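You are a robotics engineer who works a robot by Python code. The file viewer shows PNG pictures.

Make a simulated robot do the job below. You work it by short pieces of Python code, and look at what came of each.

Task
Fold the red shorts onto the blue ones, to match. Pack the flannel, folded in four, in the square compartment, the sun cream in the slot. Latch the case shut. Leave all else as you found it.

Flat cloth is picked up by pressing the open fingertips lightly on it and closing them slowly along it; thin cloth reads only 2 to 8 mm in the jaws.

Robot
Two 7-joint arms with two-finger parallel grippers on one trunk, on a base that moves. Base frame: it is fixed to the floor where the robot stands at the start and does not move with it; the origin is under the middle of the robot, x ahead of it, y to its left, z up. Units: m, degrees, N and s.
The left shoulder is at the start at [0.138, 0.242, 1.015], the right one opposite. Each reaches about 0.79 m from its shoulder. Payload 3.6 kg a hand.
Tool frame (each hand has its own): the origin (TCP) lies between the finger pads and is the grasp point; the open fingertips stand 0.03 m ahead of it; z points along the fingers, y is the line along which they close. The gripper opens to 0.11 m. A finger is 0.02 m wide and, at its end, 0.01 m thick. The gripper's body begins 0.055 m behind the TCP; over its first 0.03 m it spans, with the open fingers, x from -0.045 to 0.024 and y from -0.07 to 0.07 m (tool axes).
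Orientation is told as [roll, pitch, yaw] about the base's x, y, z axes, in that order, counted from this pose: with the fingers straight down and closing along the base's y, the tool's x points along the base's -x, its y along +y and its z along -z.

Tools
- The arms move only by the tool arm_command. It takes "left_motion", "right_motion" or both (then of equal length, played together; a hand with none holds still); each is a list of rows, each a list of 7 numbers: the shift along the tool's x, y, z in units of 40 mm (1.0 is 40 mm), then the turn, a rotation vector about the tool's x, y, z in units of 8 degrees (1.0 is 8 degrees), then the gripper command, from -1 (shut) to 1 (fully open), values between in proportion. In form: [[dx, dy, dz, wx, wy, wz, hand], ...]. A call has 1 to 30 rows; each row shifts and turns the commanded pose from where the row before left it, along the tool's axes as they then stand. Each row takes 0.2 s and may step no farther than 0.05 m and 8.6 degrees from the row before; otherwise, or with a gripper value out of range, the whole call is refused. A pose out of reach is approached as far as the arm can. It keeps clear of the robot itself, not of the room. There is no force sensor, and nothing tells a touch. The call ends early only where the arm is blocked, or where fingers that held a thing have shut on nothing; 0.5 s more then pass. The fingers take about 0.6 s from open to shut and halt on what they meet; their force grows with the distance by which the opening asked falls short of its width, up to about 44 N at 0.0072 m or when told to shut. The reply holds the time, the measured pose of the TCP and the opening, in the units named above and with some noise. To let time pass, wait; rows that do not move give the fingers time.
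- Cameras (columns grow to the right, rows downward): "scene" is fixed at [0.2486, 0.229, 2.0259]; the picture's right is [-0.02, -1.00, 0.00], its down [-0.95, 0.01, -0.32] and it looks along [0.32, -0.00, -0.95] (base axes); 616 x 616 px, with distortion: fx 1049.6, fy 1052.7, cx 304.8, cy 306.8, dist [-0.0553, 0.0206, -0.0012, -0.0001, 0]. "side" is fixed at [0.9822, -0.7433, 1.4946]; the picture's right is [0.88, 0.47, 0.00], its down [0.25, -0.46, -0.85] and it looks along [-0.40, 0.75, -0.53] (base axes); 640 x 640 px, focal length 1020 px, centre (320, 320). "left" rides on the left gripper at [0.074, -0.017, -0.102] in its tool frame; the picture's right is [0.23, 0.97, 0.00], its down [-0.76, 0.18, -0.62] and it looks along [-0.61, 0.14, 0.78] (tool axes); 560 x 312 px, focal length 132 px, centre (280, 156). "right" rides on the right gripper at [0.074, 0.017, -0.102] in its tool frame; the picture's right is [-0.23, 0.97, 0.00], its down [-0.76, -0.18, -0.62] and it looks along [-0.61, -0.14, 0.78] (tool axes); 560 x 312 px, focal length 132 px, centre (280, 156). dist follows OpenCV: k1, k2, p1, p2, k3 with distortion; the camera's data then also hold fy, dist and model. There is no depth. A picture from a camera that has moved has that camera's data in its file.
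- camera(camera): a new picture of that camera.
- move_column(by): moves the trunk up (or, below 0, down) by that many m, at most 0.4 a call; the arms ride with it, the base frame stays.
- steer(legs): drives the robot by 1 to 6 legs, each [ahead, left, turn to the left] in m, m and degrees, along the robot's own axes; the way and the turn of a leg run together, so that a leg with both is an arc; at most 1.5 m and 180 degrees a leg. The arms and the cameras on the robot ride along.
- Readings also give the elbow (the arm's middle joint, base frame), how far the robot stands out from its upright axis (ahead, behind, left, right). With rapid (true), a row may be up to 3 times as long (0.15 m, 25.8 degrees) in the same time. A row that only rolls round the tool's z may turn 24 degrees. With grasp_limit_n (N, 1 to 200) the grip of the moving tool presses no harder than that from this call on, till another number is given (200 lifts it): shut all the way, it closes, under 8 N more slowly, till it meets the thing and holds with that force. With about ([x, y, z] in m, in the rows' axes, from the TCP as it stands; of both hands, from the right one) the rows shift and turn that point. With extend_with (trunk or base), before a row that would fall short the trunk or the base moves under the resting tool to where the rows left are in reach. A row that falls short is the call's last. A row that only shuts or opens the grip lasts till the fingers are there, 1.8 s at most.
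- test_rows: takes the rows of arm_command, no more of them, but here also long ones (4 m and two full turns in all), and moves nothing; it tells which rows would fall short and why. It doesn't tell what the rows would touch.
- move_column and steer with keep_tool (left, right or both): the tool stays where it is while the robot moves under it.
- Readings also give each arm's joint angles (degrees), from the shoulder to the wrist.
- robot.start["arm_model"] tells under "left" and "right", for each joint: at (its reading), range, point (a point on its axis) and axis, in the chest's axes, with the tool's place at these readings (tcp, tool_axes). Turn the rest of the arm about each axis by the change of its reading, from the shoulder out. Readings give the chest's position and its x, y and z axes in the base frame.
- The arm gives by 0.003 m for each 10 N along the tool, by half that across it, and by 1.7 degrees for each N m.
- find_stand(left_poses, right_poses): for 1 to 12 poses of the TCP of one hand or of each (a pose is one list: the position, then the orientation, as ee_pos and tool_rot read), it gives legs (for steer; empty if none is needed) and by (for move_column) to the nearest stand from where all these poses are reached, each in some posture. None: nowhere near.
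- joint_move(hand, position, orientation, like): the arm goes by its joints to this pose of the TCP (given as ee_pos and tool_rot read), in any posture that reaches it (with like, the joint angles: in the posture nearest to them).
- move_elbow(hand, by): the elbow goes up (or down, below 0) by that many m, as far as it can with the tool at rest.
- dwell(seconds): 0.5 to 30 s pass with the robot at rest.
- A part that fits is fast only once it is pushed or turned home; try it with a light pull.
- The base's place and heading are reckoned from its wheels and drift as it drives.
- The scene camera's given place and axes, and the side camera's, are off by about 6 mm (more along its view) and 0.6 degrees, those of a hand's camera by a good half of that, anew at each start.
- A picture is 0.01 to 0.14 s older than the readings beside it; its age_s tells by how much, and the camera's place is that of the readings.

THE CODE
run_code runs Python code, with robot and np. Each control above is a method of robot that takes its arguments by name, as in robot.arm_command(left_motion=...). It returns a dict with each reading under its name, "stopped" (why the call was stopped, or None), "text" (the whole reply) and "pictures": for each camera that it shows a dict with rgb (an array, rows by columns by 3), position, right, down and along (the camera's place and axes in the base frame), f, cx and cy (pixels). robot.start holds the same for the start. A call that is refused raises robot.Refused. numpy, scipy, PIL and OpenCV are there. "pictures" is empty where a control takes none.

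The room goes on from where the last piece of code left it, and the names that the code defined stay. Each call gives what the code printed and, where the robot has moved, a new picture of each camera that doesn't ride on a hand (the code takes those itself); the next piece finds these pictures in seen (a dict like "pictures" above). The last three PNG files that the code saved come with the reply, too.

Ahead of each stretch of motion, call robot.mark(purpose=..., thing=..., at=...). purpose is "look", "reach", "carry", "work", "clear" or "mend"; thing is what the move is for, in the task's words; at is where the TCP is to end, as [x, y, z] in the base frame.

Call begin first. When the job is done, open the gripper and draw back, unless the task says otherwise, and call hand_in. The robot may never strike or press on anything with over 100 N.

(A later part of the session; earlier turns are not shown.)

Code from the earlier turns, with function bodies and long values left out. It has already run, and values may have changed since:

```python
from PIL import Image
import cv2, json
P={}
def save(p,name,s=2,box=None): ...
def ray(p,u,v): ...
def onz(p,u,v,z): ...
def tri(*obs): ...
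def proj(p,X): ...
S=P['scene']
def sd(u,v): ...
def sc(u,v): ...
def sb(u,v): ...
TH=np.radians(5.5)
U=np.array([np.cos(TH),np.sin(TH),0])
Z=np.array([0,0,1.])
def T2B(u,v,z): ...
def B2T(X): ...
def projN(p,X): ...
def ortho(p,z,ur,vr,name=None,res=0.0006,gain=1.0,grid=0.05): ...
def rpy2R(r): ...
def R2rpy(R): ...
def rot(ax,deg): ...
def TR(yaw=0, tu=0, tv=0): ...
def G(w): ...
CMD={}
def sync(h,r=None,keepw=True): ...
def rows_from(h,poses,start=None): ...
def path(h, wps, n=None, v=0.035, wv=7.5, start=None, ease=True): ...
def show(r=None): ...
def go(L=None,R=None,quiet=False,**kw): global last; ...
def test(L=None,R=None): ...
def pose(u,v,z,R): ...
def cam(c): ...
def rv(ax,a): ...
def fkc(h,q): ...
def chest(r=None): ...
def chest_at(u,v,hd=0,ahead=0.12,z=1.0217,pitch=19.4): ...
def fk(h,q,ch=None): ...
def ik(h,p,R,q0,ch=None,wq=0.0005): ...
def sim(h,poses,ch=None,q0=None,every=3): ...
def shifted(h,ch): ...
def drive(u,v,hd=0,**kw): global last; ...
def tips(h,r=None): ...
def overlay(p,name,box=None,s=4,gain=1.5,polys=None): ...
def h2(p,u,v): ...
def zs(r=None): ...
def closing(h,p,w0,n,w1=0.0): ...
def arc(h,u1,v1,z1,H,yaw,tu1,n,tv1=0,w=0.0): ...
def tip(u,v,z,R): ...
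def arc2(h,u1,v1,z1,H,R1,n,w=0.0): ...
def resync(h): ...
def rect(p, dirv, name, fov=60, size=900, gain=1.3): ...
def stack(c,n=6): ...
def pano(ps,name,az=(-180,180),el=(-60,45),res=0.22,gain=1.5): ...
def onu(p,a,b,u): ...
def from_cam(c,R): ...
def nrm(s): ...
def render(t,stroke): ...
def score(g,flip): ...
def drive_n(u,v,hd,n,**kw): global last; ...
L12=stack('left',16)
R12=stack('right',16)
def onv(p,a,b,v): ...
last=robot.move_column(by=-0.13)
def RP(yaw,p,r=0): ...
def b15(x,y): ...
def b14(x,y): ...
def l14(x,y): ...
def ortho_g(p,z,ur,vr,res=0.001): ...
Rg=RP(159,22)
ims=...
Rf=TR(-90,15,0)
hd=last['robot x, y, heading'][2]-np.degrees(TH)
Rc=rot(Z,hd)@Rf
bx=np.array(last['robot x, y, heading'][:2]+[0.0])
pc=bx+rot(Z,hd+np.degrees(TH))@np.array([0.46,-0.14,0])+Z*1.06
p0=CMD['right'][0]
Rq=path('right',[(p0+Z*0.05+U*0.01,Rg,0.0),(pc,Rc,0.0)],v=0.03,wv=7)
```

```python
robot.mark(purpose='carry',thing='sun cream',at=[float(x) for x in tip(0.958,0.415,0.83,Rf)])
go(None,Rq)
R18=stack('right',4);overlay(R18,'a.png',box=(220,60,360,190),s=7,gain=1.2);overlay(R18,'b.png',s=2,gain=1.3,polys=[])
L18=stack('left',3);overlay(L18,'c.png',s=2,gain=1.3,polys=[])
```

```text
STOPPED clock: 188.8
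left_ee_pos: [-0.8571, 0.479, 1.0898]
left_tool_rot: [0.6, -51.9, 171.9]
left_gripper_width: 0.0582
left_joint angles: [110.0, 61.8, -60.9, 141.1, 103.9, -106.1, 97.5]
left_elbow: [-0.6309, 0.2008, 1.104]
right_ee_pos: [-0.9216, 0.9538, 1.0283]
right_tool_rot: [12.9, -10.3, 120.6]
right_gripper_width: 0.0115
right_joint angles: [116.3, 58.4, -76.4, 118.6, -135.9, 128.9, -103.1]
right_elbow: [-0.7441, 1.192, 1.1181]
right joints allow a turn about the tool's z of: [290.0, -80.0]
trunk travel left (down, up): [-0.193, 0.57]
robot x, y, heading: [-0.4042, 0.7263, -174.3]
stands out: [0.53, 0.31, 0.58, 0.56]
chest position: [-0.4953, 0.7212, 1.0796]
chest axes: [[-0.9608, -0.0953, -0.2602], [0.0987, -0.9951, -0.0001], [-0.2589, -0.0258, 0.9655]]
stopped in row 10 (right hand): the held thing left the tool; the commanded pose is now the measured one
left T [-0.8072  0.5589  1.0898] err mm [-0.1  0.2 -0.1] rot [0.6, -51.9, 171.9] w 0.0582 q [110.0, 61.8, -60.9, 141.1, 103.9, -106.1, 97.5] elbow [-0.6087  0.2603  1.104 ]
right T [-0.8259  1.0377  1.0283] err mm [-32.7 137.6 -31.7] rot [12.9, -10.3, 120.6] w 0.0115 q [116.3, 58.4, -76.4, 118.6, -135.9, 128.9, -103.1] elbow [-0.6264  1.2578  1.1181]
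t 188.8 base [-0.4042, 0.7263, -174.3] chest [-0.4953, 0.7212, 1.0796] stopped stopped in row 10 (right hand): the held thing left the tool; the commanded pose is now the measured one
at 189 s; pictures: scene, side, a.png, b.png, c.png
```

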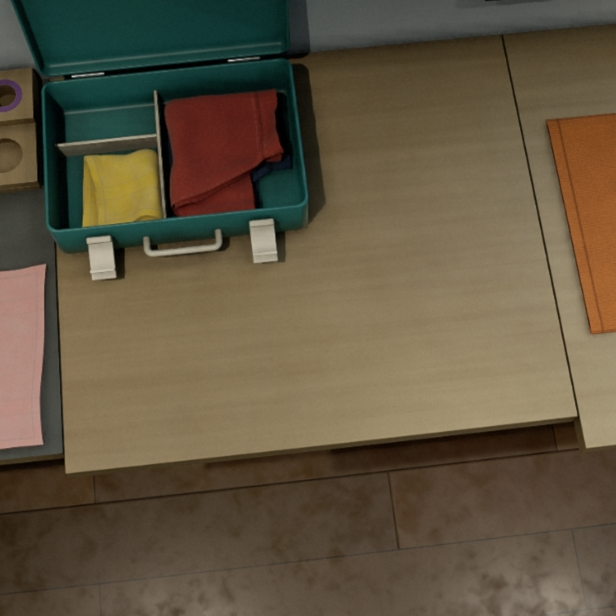

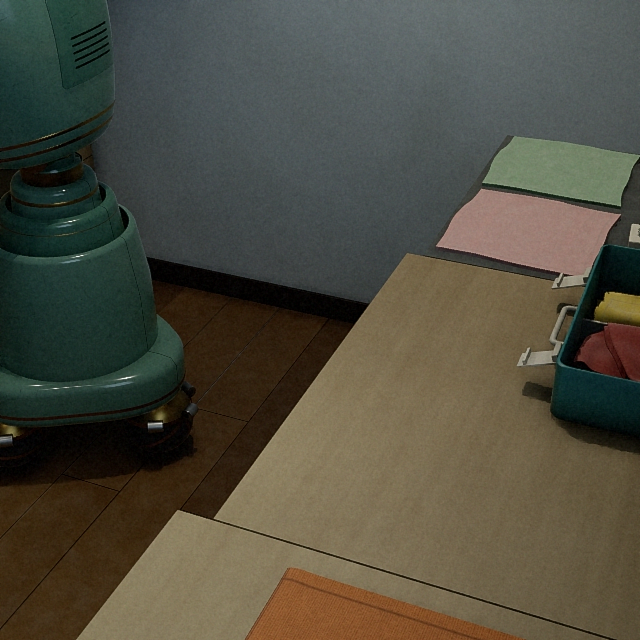

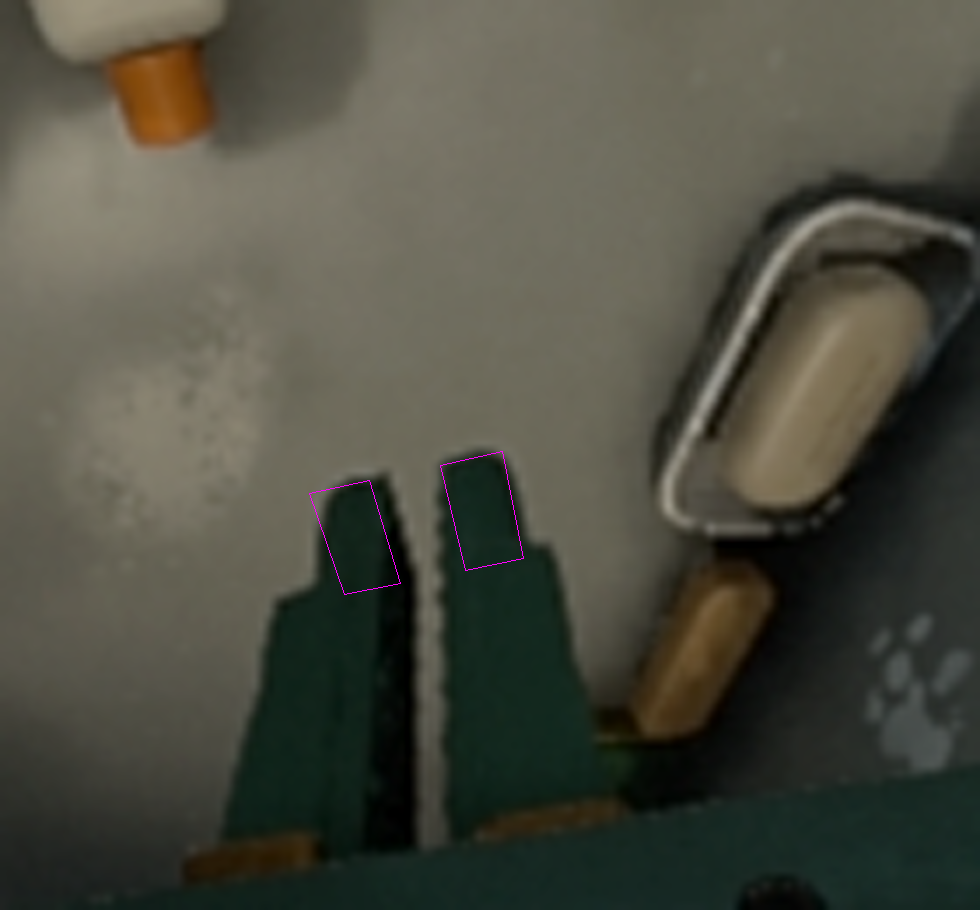

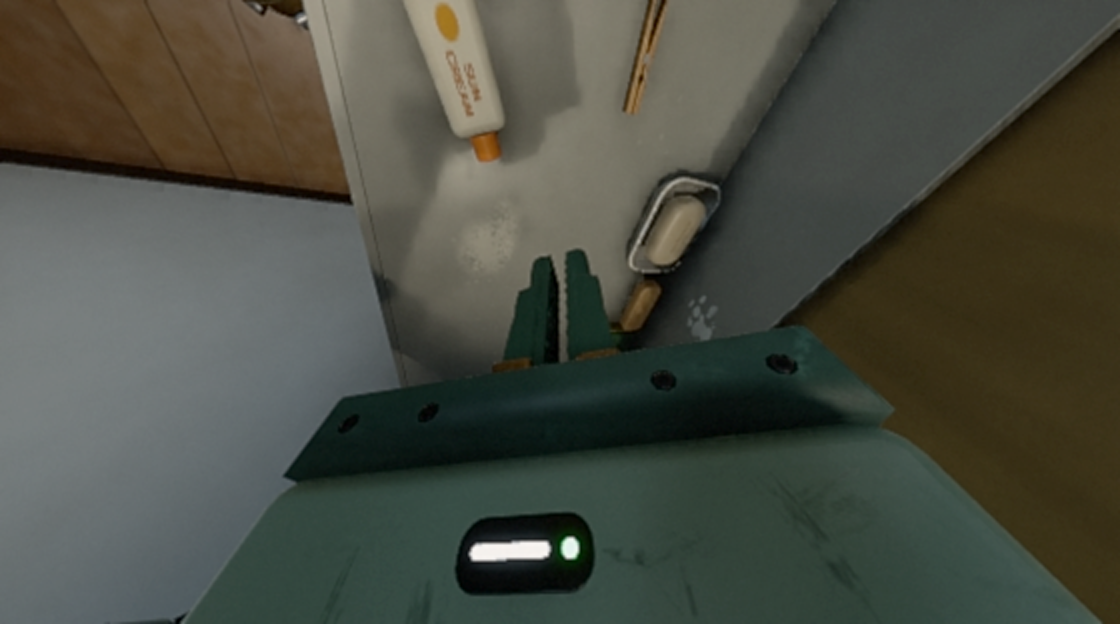

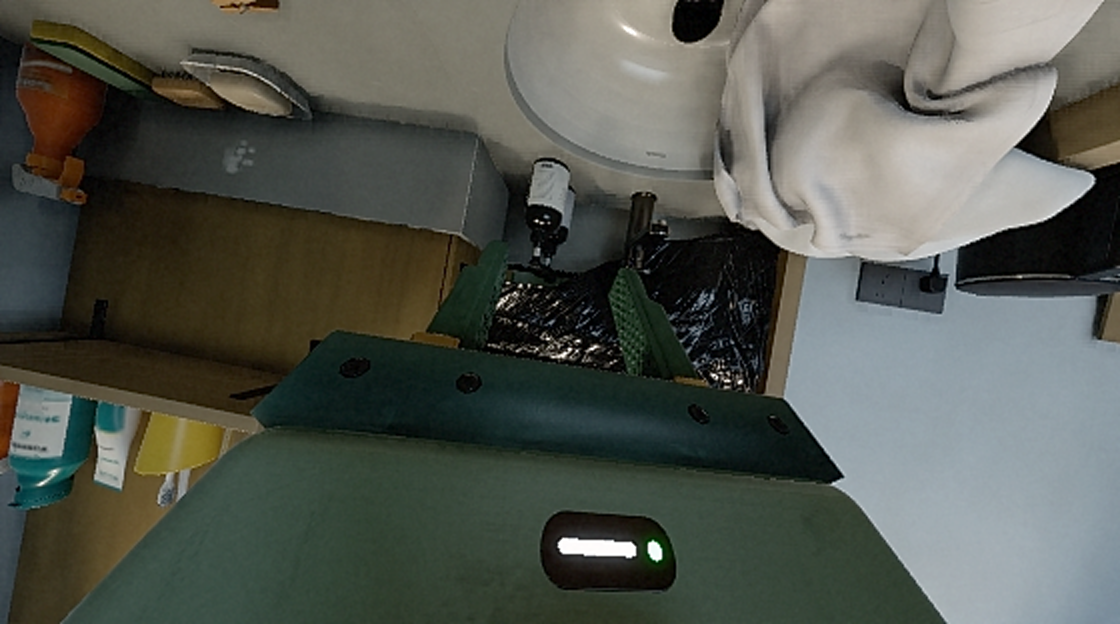

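```python
sync('right');CMD['right'][2]=0.0115
ortho(R18,0.849,(-0.97,-0.72),(0.86,1.12),'a.png',0.00026,1.3,0.02)
ortho(R18,0.83,(-1.15,-0.65),(0.8,1.4),'b.png',0.0007,1.3,0.05)
overlay(R18,'c.png',box=(180,0,280,100),s=9,gain=1.2,polys=[])
print(B2T(R18['position']))
```

```text
[-0.7821  0.9576  1.1187]
at 189 s; pictures: a.png, b.png, c.png
```

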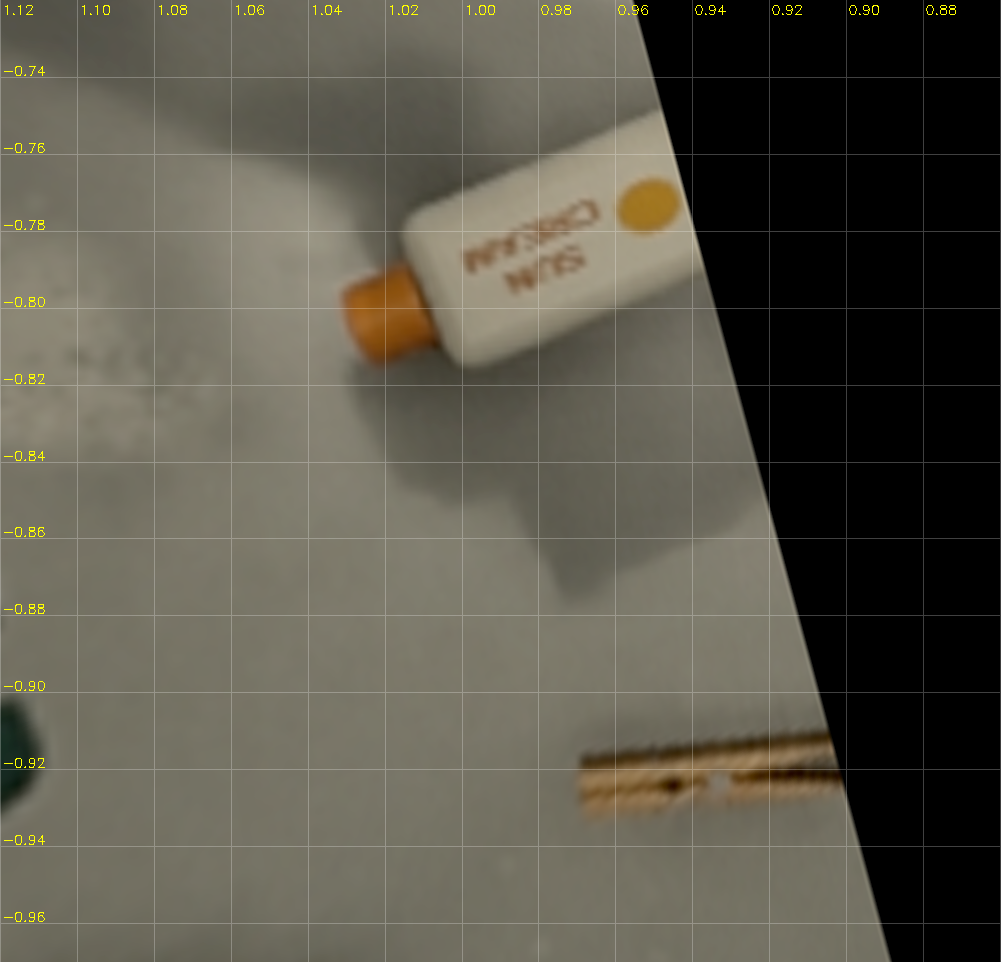

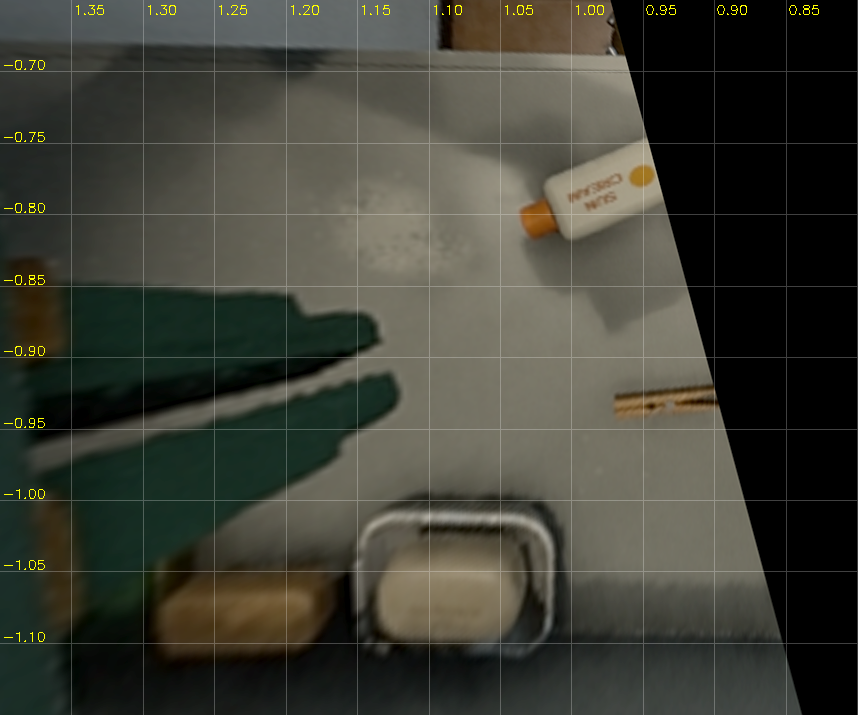

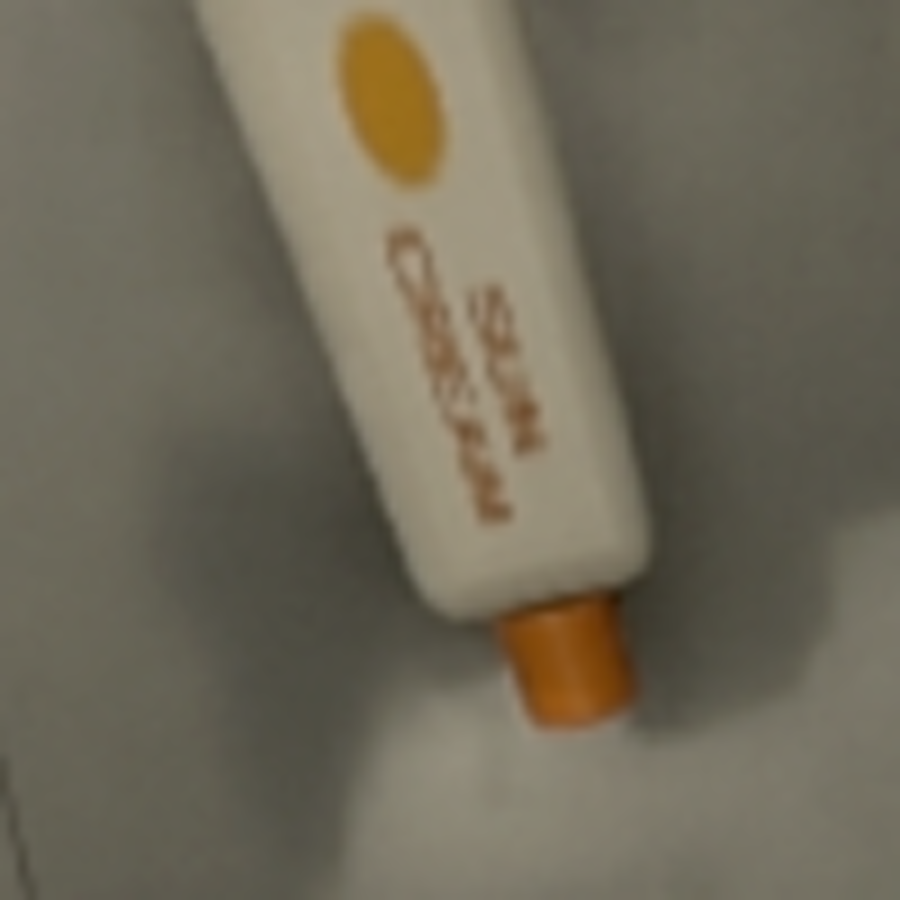

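```python
Rg=TR(112.3)
g0=tip(-0.7818,0.9715,0.826,Rg)
robot.mark(purpose='mend',thing='sun cream',at=[float(x) for x in g0])
Rq=path('right',[(g0+Z*0.085,Rg,0.07),(g0+Z*0.04,Rg,0.07)],v=0.028)
go(None,Rq)
R19=stack('right',6)
overlay(R19,'a.png',box=(220,50,360,190),s=7,gain=1.2)
ortho(R19,0.849,(-0.85,-0.72),(0.90,1.05),'b.png',0.00016,1.3,0.01)
for nm,px in []: pass
```

```text
left T [-0.8072  0.5589  1.0899] err mm [-0.1  0.2  0. ] rot [0.6, -51.9, 171.9] w 0.0582 q [110.0, 61.8, -60.9, 141.1, 103.9, -106.1, 97.5] elbow [-0.6087  0.2603  1.104 ]
right T [-0.7817  0.971   0.896 ] err mm [ 0.1 -0.5  0. ] rot [-0.1, -0.1, 117.6] w 0.0699 q [96.3, 51.0, -77.3, 122.5, -133.2, 121.3, -82.7] elbow [-0.6611  1.231   1.0481]
t 190.9 base [-0.4042, 0.7263, -174.3] chest [-0.4953, 0.7213, 1.0796] stopped None
at 191 s; pictures: scene, side, a.png, b.png
```

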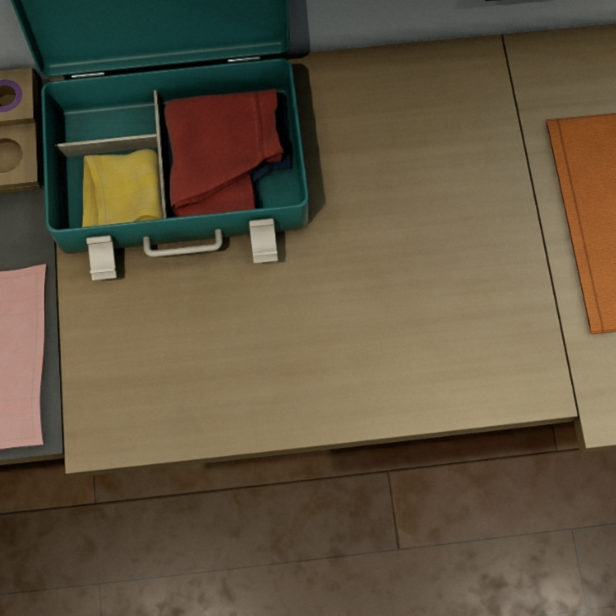

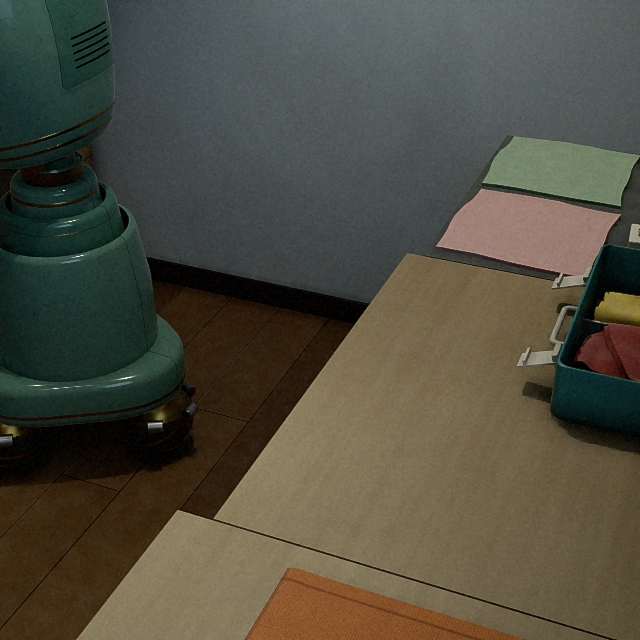

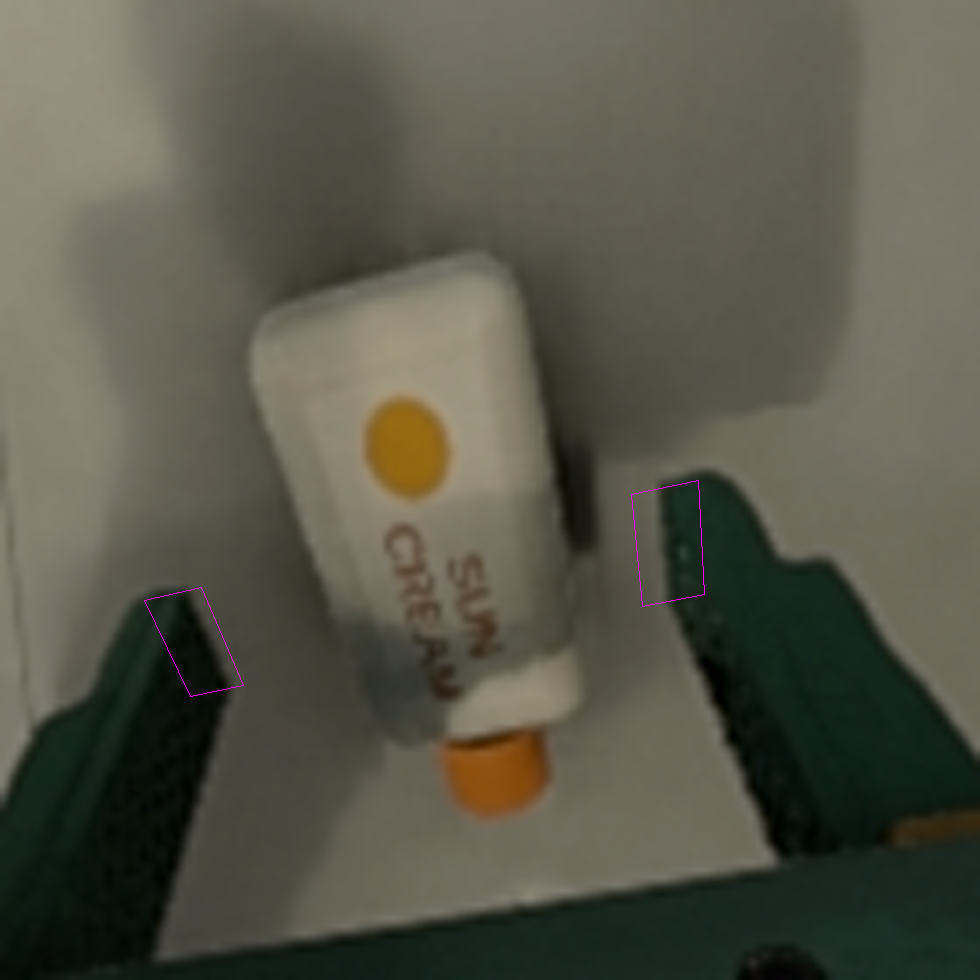

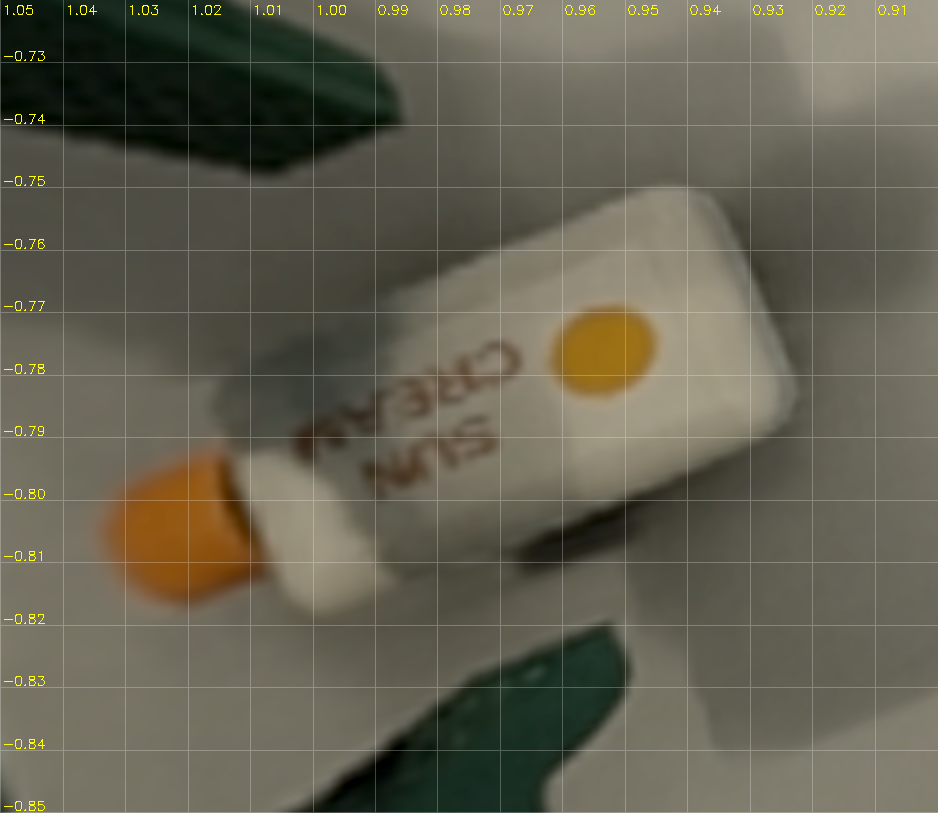

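```python
g0=tip(-0.7845,0.9722,0.8235,Rg)
robot.mark(purpose='mend',thing='sun cream',at=[float(x) for x in g0])
go(None,path('right',[(g0,Rg,0.064)],v=0.011))
print(zs())
R20=stack('right',4);overlay(R20,'a.png',box=(220,50,360,190),s=7,gain=1.4)
```

```text
left T [-0.8071  0.5589  1.09  ] err mm [0.  0.2 0.1] rot [0.6, -51.9, 171.9] w 0.0582 q [110.0, 61.8, -60.9, 141.1, 103.9, -106.1, 97.5] elbow [-0.6087  0.2603  1.104 ]
right T [-0.7846  0.9721  0.8554] err mm [-0.1 -0.1  1.9] rot [-0.3, -0.2, 117.6] w 0.0638 q [89.9, 50.8, -77.8, 121.5, -137.4, 117.5, -82.1] elbow [-0.6572  1.2307  1.0241]
t 192.3 base [-0.4042, 0.7263, -174.3] chest [-0.4952, 0.7213, 1.0797] stopped None
[np.float64(0.1), np.float64(1.9)]
at 192 s; pictures: scene, side, a.png
```

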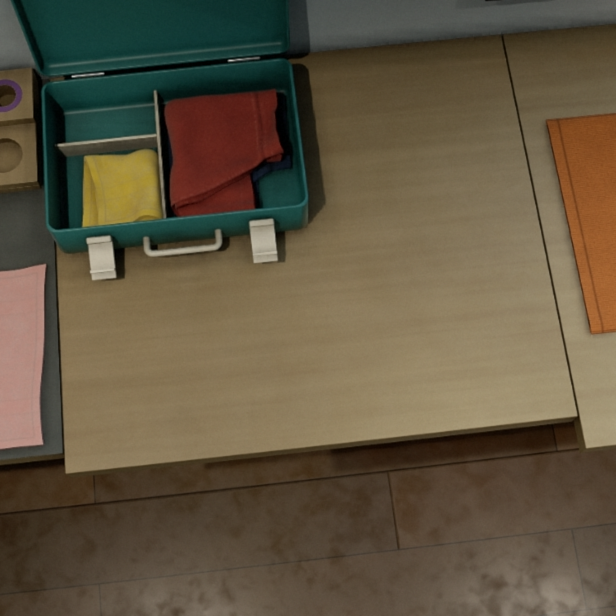

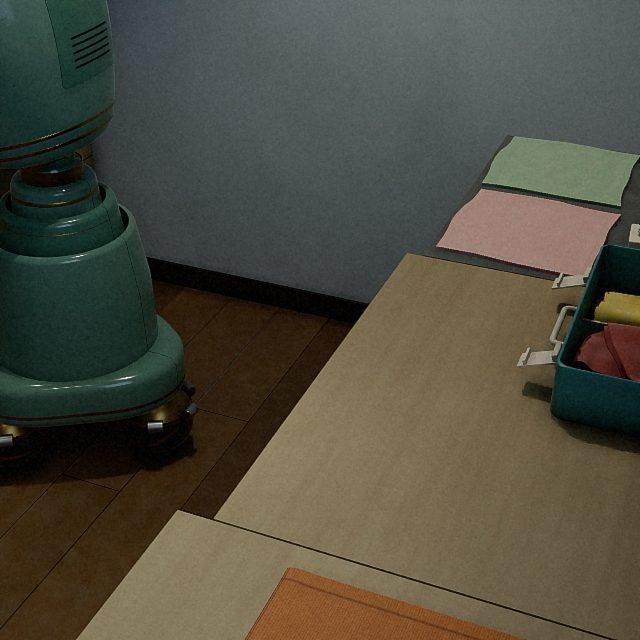

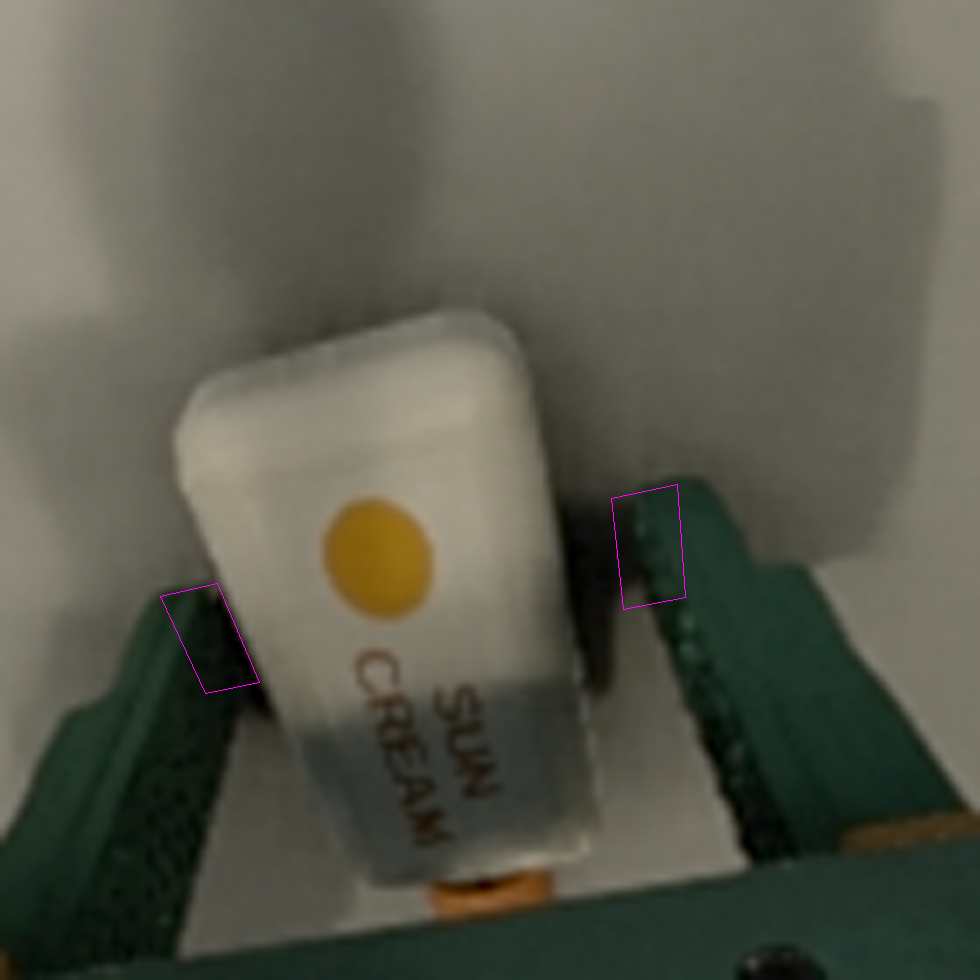

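```python
g1=g0+Z*0.003
go(None,[(g1,Rg,0.058),(g1,Rg,0.0)],grasp_limit_n=200)
R21=stack('right',3)
robot.mark(purpose='carry',thing='sun cream',at=[float(x) for x in tip(0.958,0.38,0.83,Rf)])
go(None,path('right',[(g1+Z*0.04,Rg,0.0)],v=0.015))
R22=stack('right',4)
overlay(R21,'a.png',box=(220,50,360,190),s=6,gain=1.4);overlay(R22,'b.png',box=(220,50,360,190),s=6,gain=1.4)
```

```text
left T [-0.8072  0.5589  1.0899] err mm [-0.1  0.2  0. ] rot [0.6, -51.9, 171.9] w 0.0582 q [110.0, 61.8, -60.9, 141.1, 103.9, -106.1, 97.5] elbow [-0.6087  0.2603  1.104 ]
right T [-0.7844  0.9722  0.8563] err mm [ 0.1 -0.  -0.2] rot [0.1, -0.1, 117.6] w 0.0429 q [89.9, 51.0, -77.7, 121.9, -137.3, 117.2, -81.9] elbow [-0.6561  1.2314  1.024 ]
t 193.4 base [-0.4042, 0.7263, -174.3] chest [-0.4953, 0.7213, 1.0796] stopped None
left T [-0.8073  0.559   1.0898] err mm [-0.2  0.2 -0.1] rot [0.6, -51.9, 171.9] w 0.0582 q [110.0, 61.8, -60.9, 141.1, 103.9, -106.1, 97.5] elbow [-0.6087  0.2603  1.104 ]
right T [-0.7849  0.9722  0.8967] err mm [-0.4  0.   0.2] rot [0.1, 0.0, 117.6] w 0.0429 q [95.5, 50.9, -76.3, 122.0, -133.9, 121.9, -83.8] elbow [-0.6599  1.2311  1.046 ]
t 194.7 base [-0.4042, 0.7263, -174.3] chest [-0.4954, 0.7213, 1.0796] stopped None
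at 195 s; pictures: scene, side, a.png, b.png
```

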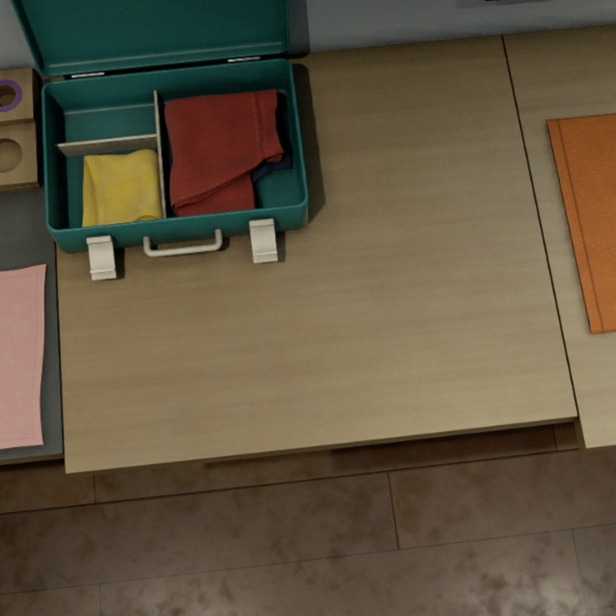

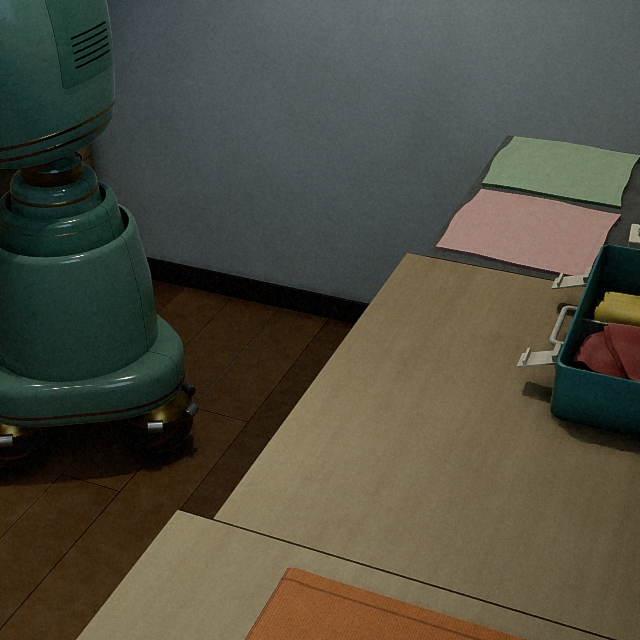

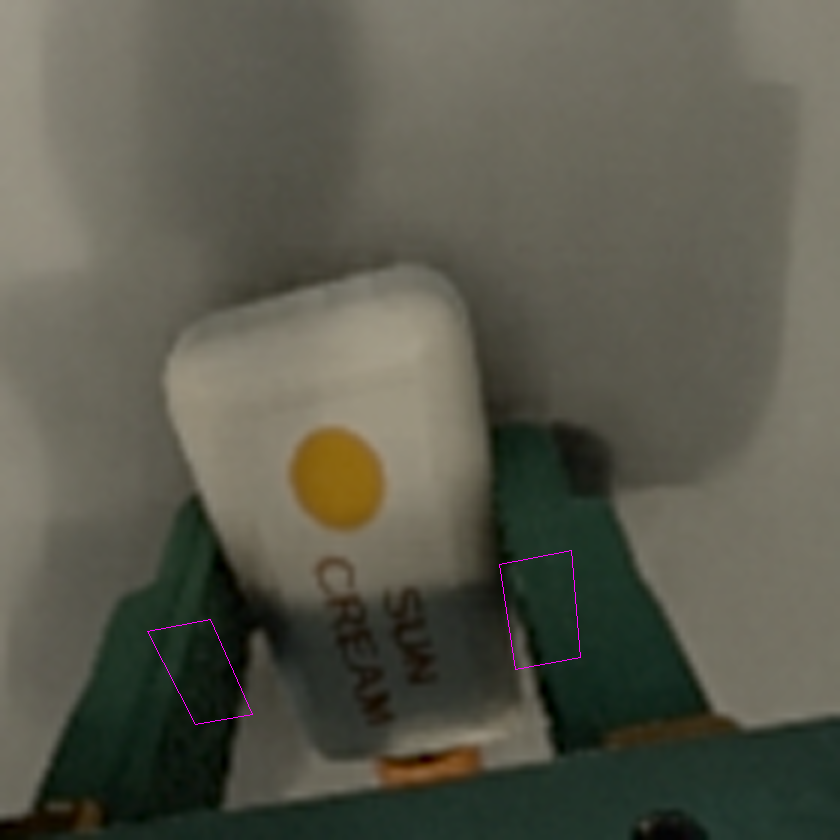

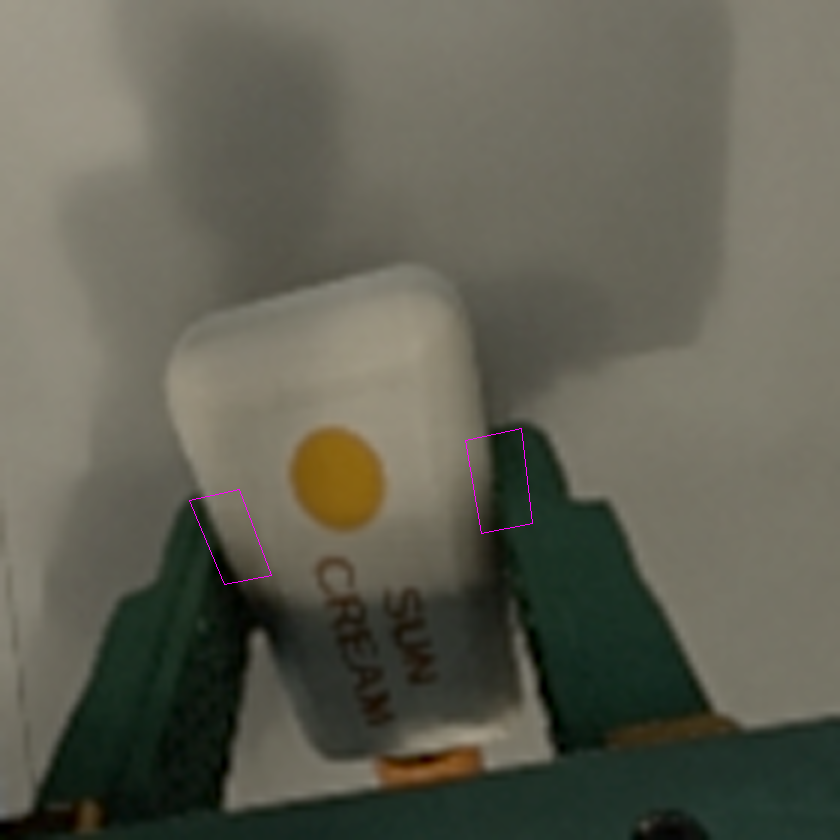

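```python
pc=bx+rot(Z,hd+np.degrees(TH))@np.array([0.46,-0.14,0])+Z*1.05
go(None,path('right',[(pc,Rc,0.0)],v=0.028,wv=6))
R23=stack('right',4)
overlay(R23,'b.png',box=(220,50,360,190),s=6,gain=1.4,polys=[])
def sunc(p):
    a=p['rgb'][105:155,255:300].astype(float);m=(a[...,0]-a[...,2])>0.55*a[...,0];m&=a[...,0]>50
    yy,xx=np.nonzero(m);return round(xx.mean()+255,2),round(yy.mean()+105,2),m.sum()
print(sunc(R21),sunc(R22),sunc(R23))
```

```text
left T [-0.8074  0.5591  1.0898] err mm [-0.3  0.3 -0.1] rot [0.6, -51.9, 171.9] w 0.0582 q [110.0, 61.8, -60.9, 141.1, 103.9, -106.1, 97.5] elbow [-0.6087  0.2603  1.104 ]
right T [-0.7934  0.9001  1.0502] err mm [-0.2 -0.   0.2] rot [15.0, 0.1, 95.7] w 0.0429 q [116.2, 36.5, -70.6, 118.8, -134.9, 135.2, -57.9] elbow [-0.7041  1.17    1.136 ]
t 197.0 base [-0.4042, 0.7263, -174.3] chest [-0.4954, 0.7213, 1.0796] stopped None
(np.float64(275.81), np.float64(129.51), np.int64(211)) (np.float64(275.84), np.float64(129.49), np.int64(213)) (np.float64(275.86), np.float64(129.41), np.int64(201))
at 197 s; pictures: scene, side, b.png
```

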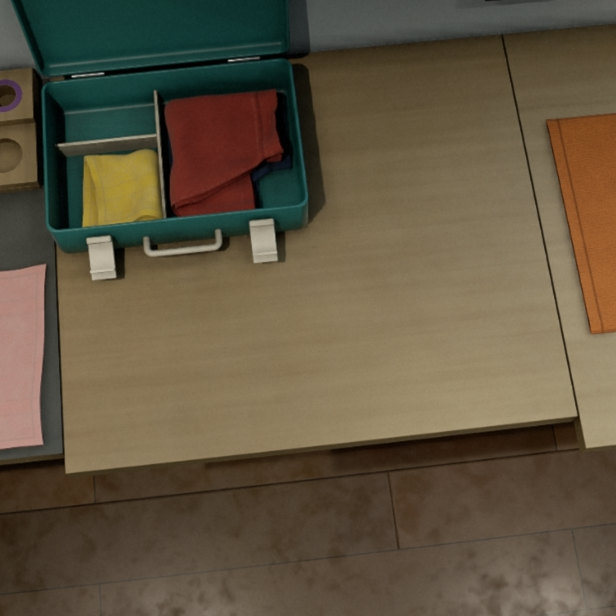

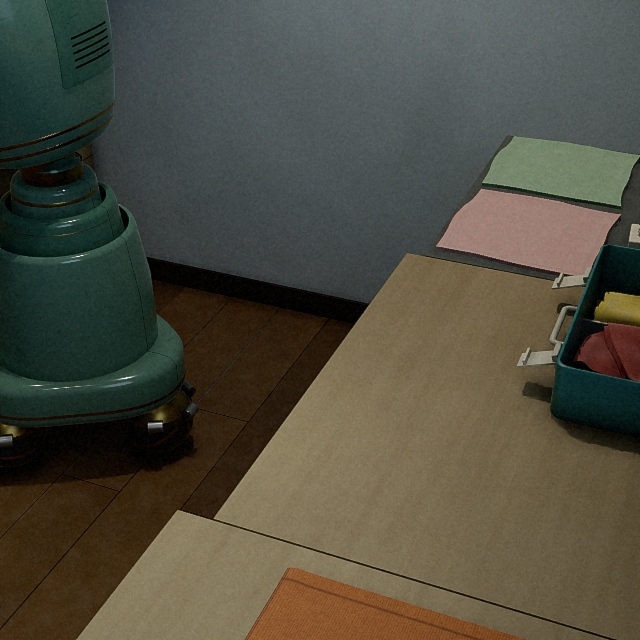

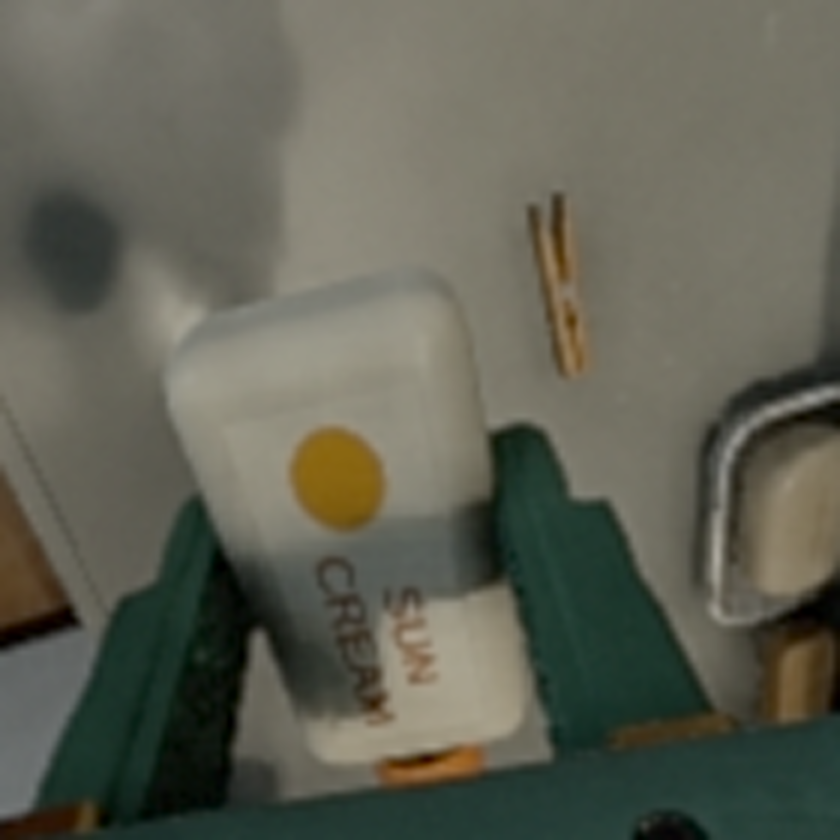

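```python
b0=B2T(bx);h0=hd
rel={k:rot([0,0,1],-h0)@(B2T(np.array(last[k]))-b0) for k in ['left_ee_pos','right_ee_pos','left_elbow','right_elbow']}
print({k:v.round(2) for k,v in rel.items()},h0)
for s in np.linspace(0,1,9):
    b=b0+(np.array([0.19,0.52,0])-b0)*s;hh=h0+s*(-h0)
    print(round(s,2),b[:2].round(2),round(hh),[(b+rot([0,0,1],hh)@v)[:2].round(2).tolist() for v in rel.values()])
```

```text
{'left_ee_pos': array([0.48, 0.2 , 1.09]), 'right_ee_pos': array([ 0.46, -0.14,  1.05]), 'left_elbow': array([0.28, 0.5 , 1.1 ]), 'right_elbow': array([ 0.37, -0.41,  1.14])} -179.8
0.0 [-0.33  0.76] -180 [[-0.81, 0.56], [-0.79, 0.9], [-0.61, 0.26], [-0.7, 1.17]]
0.12 [-0.27  0.73] -157 [[-0.63, 0.36], [-0.75, 0.68], [-0.33, 0.16], [-0.77, 0.97]]
0.25 [-0.2  0.7] -135 [[-0.39, 0.22], [-0.63, 0.47], [-0.04, 0.15], [-0.75, 0.73]]
0.38 [-0.14  0.67] -112 [[-0.13, 0.15], [-0.44, 0.3], [0.22, 0.22], [-0.66, 0.48]]
0.5 [-0.07  0.64] -90 [[0.13, 0.17], [-0.21, 0.18], [0.43, 0.36], [-0.48, 0.27]]
0.62 [-0.01  0.61] -67 [[0.36, 0.25], [0.04, 0.13], [0.56, 0.55], [-0.24, 0.11]]
0.75 [0.06 0.58] -45 [[0.54, 0.39], [0.29, 0.16], [0.61, 0.74], [0.03, 0.03]]
0.88 [0.12 0.55] -22 [[0.64, 0.55], [0.5, 0.24], [0.57, 0.91], [0.31, 0.03]]
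1.0 [0.19 0.52] 0 [[0.67, 0.72], [0.65, 0.38], [0.47, 1.02], [0.56, 0.11]]
at 197 s; pictures: none, as the robot has not moved
```

```python
drive_n(0.19,0.52,-h0,4)
R24=stack('right',4);L24=stack('left',6)
print(sunc(R24))
overlay(R24,'a.png',s=2,gain=1.3,polys=[]);overlay(L24,'b.png',s=2,gain=1.3,polys=[])
```

```text
left T [0.6755 0.7368 1.09  ] err mm [0. 0. 0.] rot [0.6, -51.9, -7.1] w 0.0582 q [110.0, 61.8, -60.9, 141.1, 103.8, -106.1, 97.5] elbow [0.4719 1.0324 1.1039]
right T [0.6682 0.3954 1.05  ] err mm [0. 0. 0.] rot [15.0, 0.1, -83.2] w 0.0429 q [116.1, 36.5, -70.6, 118.9, -135.0, 135.2, -58.0] elbow [0.5838 0.1247 1.136 ]
t 205.8 base [0.1477, 0.5375, 6.7] chest [0.2446, 0.5494, 1.0798] stopped None
(np.float64(275.98), np.float64(129.46), np.int64(193))
at 206 s; pictures: scene, side, a.png, b.png
```

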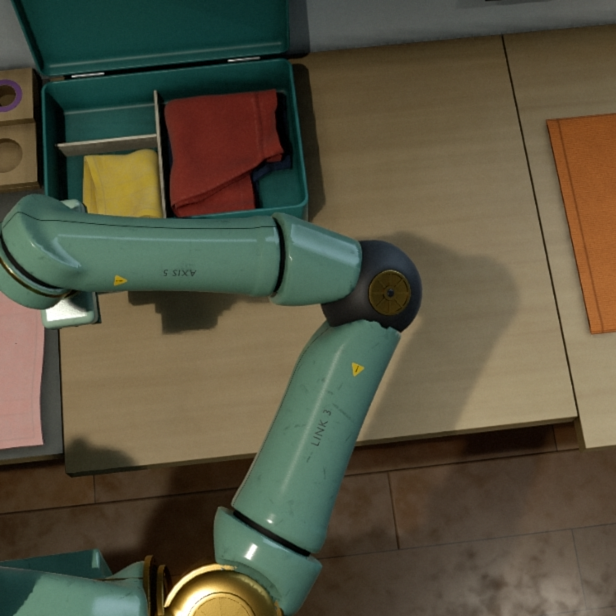

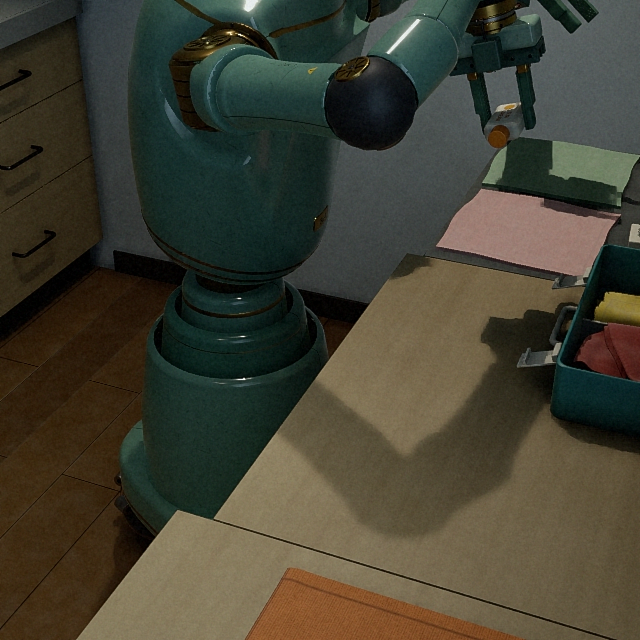

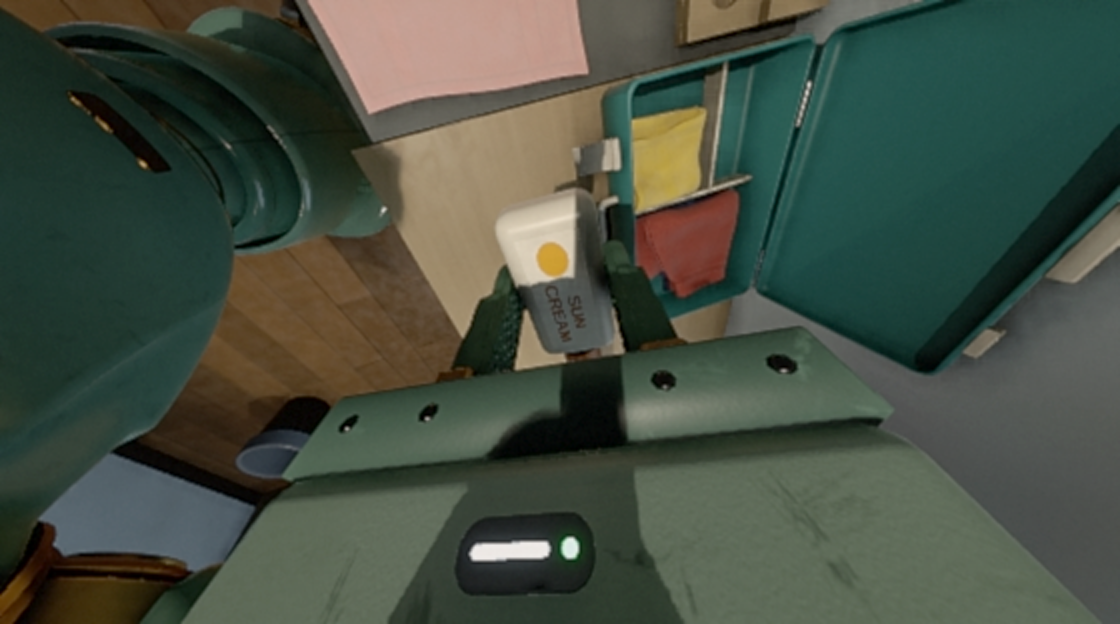

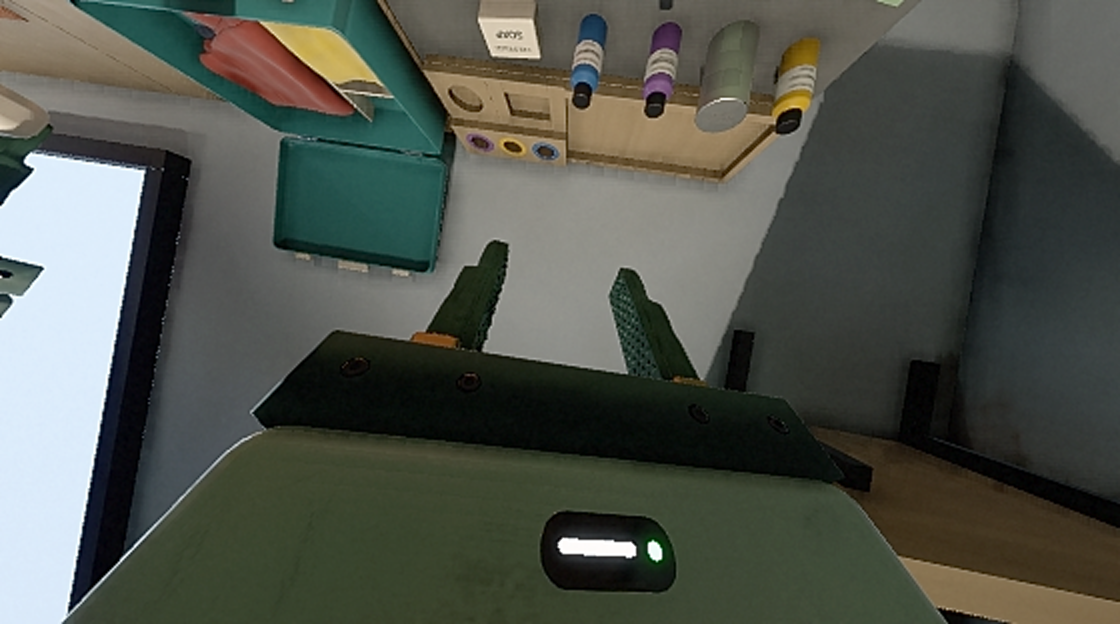

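```python
R24=stack('right',8)
ortho(R24,0.778,(0.42,1.1),(0.05,0.62),'a.png',0.0007,1.3,0.05)
ortho(R24,0.854,(0.70,1.08),(0.08,0.52),'b.png',0.0004,1.4,0.02)
ortho(P if False else S,0.858,(0.70,1.08),(0.08,0.52),'c.png',0.0004,1.4,0.02)
print(B2T(R24['position']))
```

```text
[0.6563 0.4696 1.1546]
at 206 s; pictures: a.png, b.png, c.png
```

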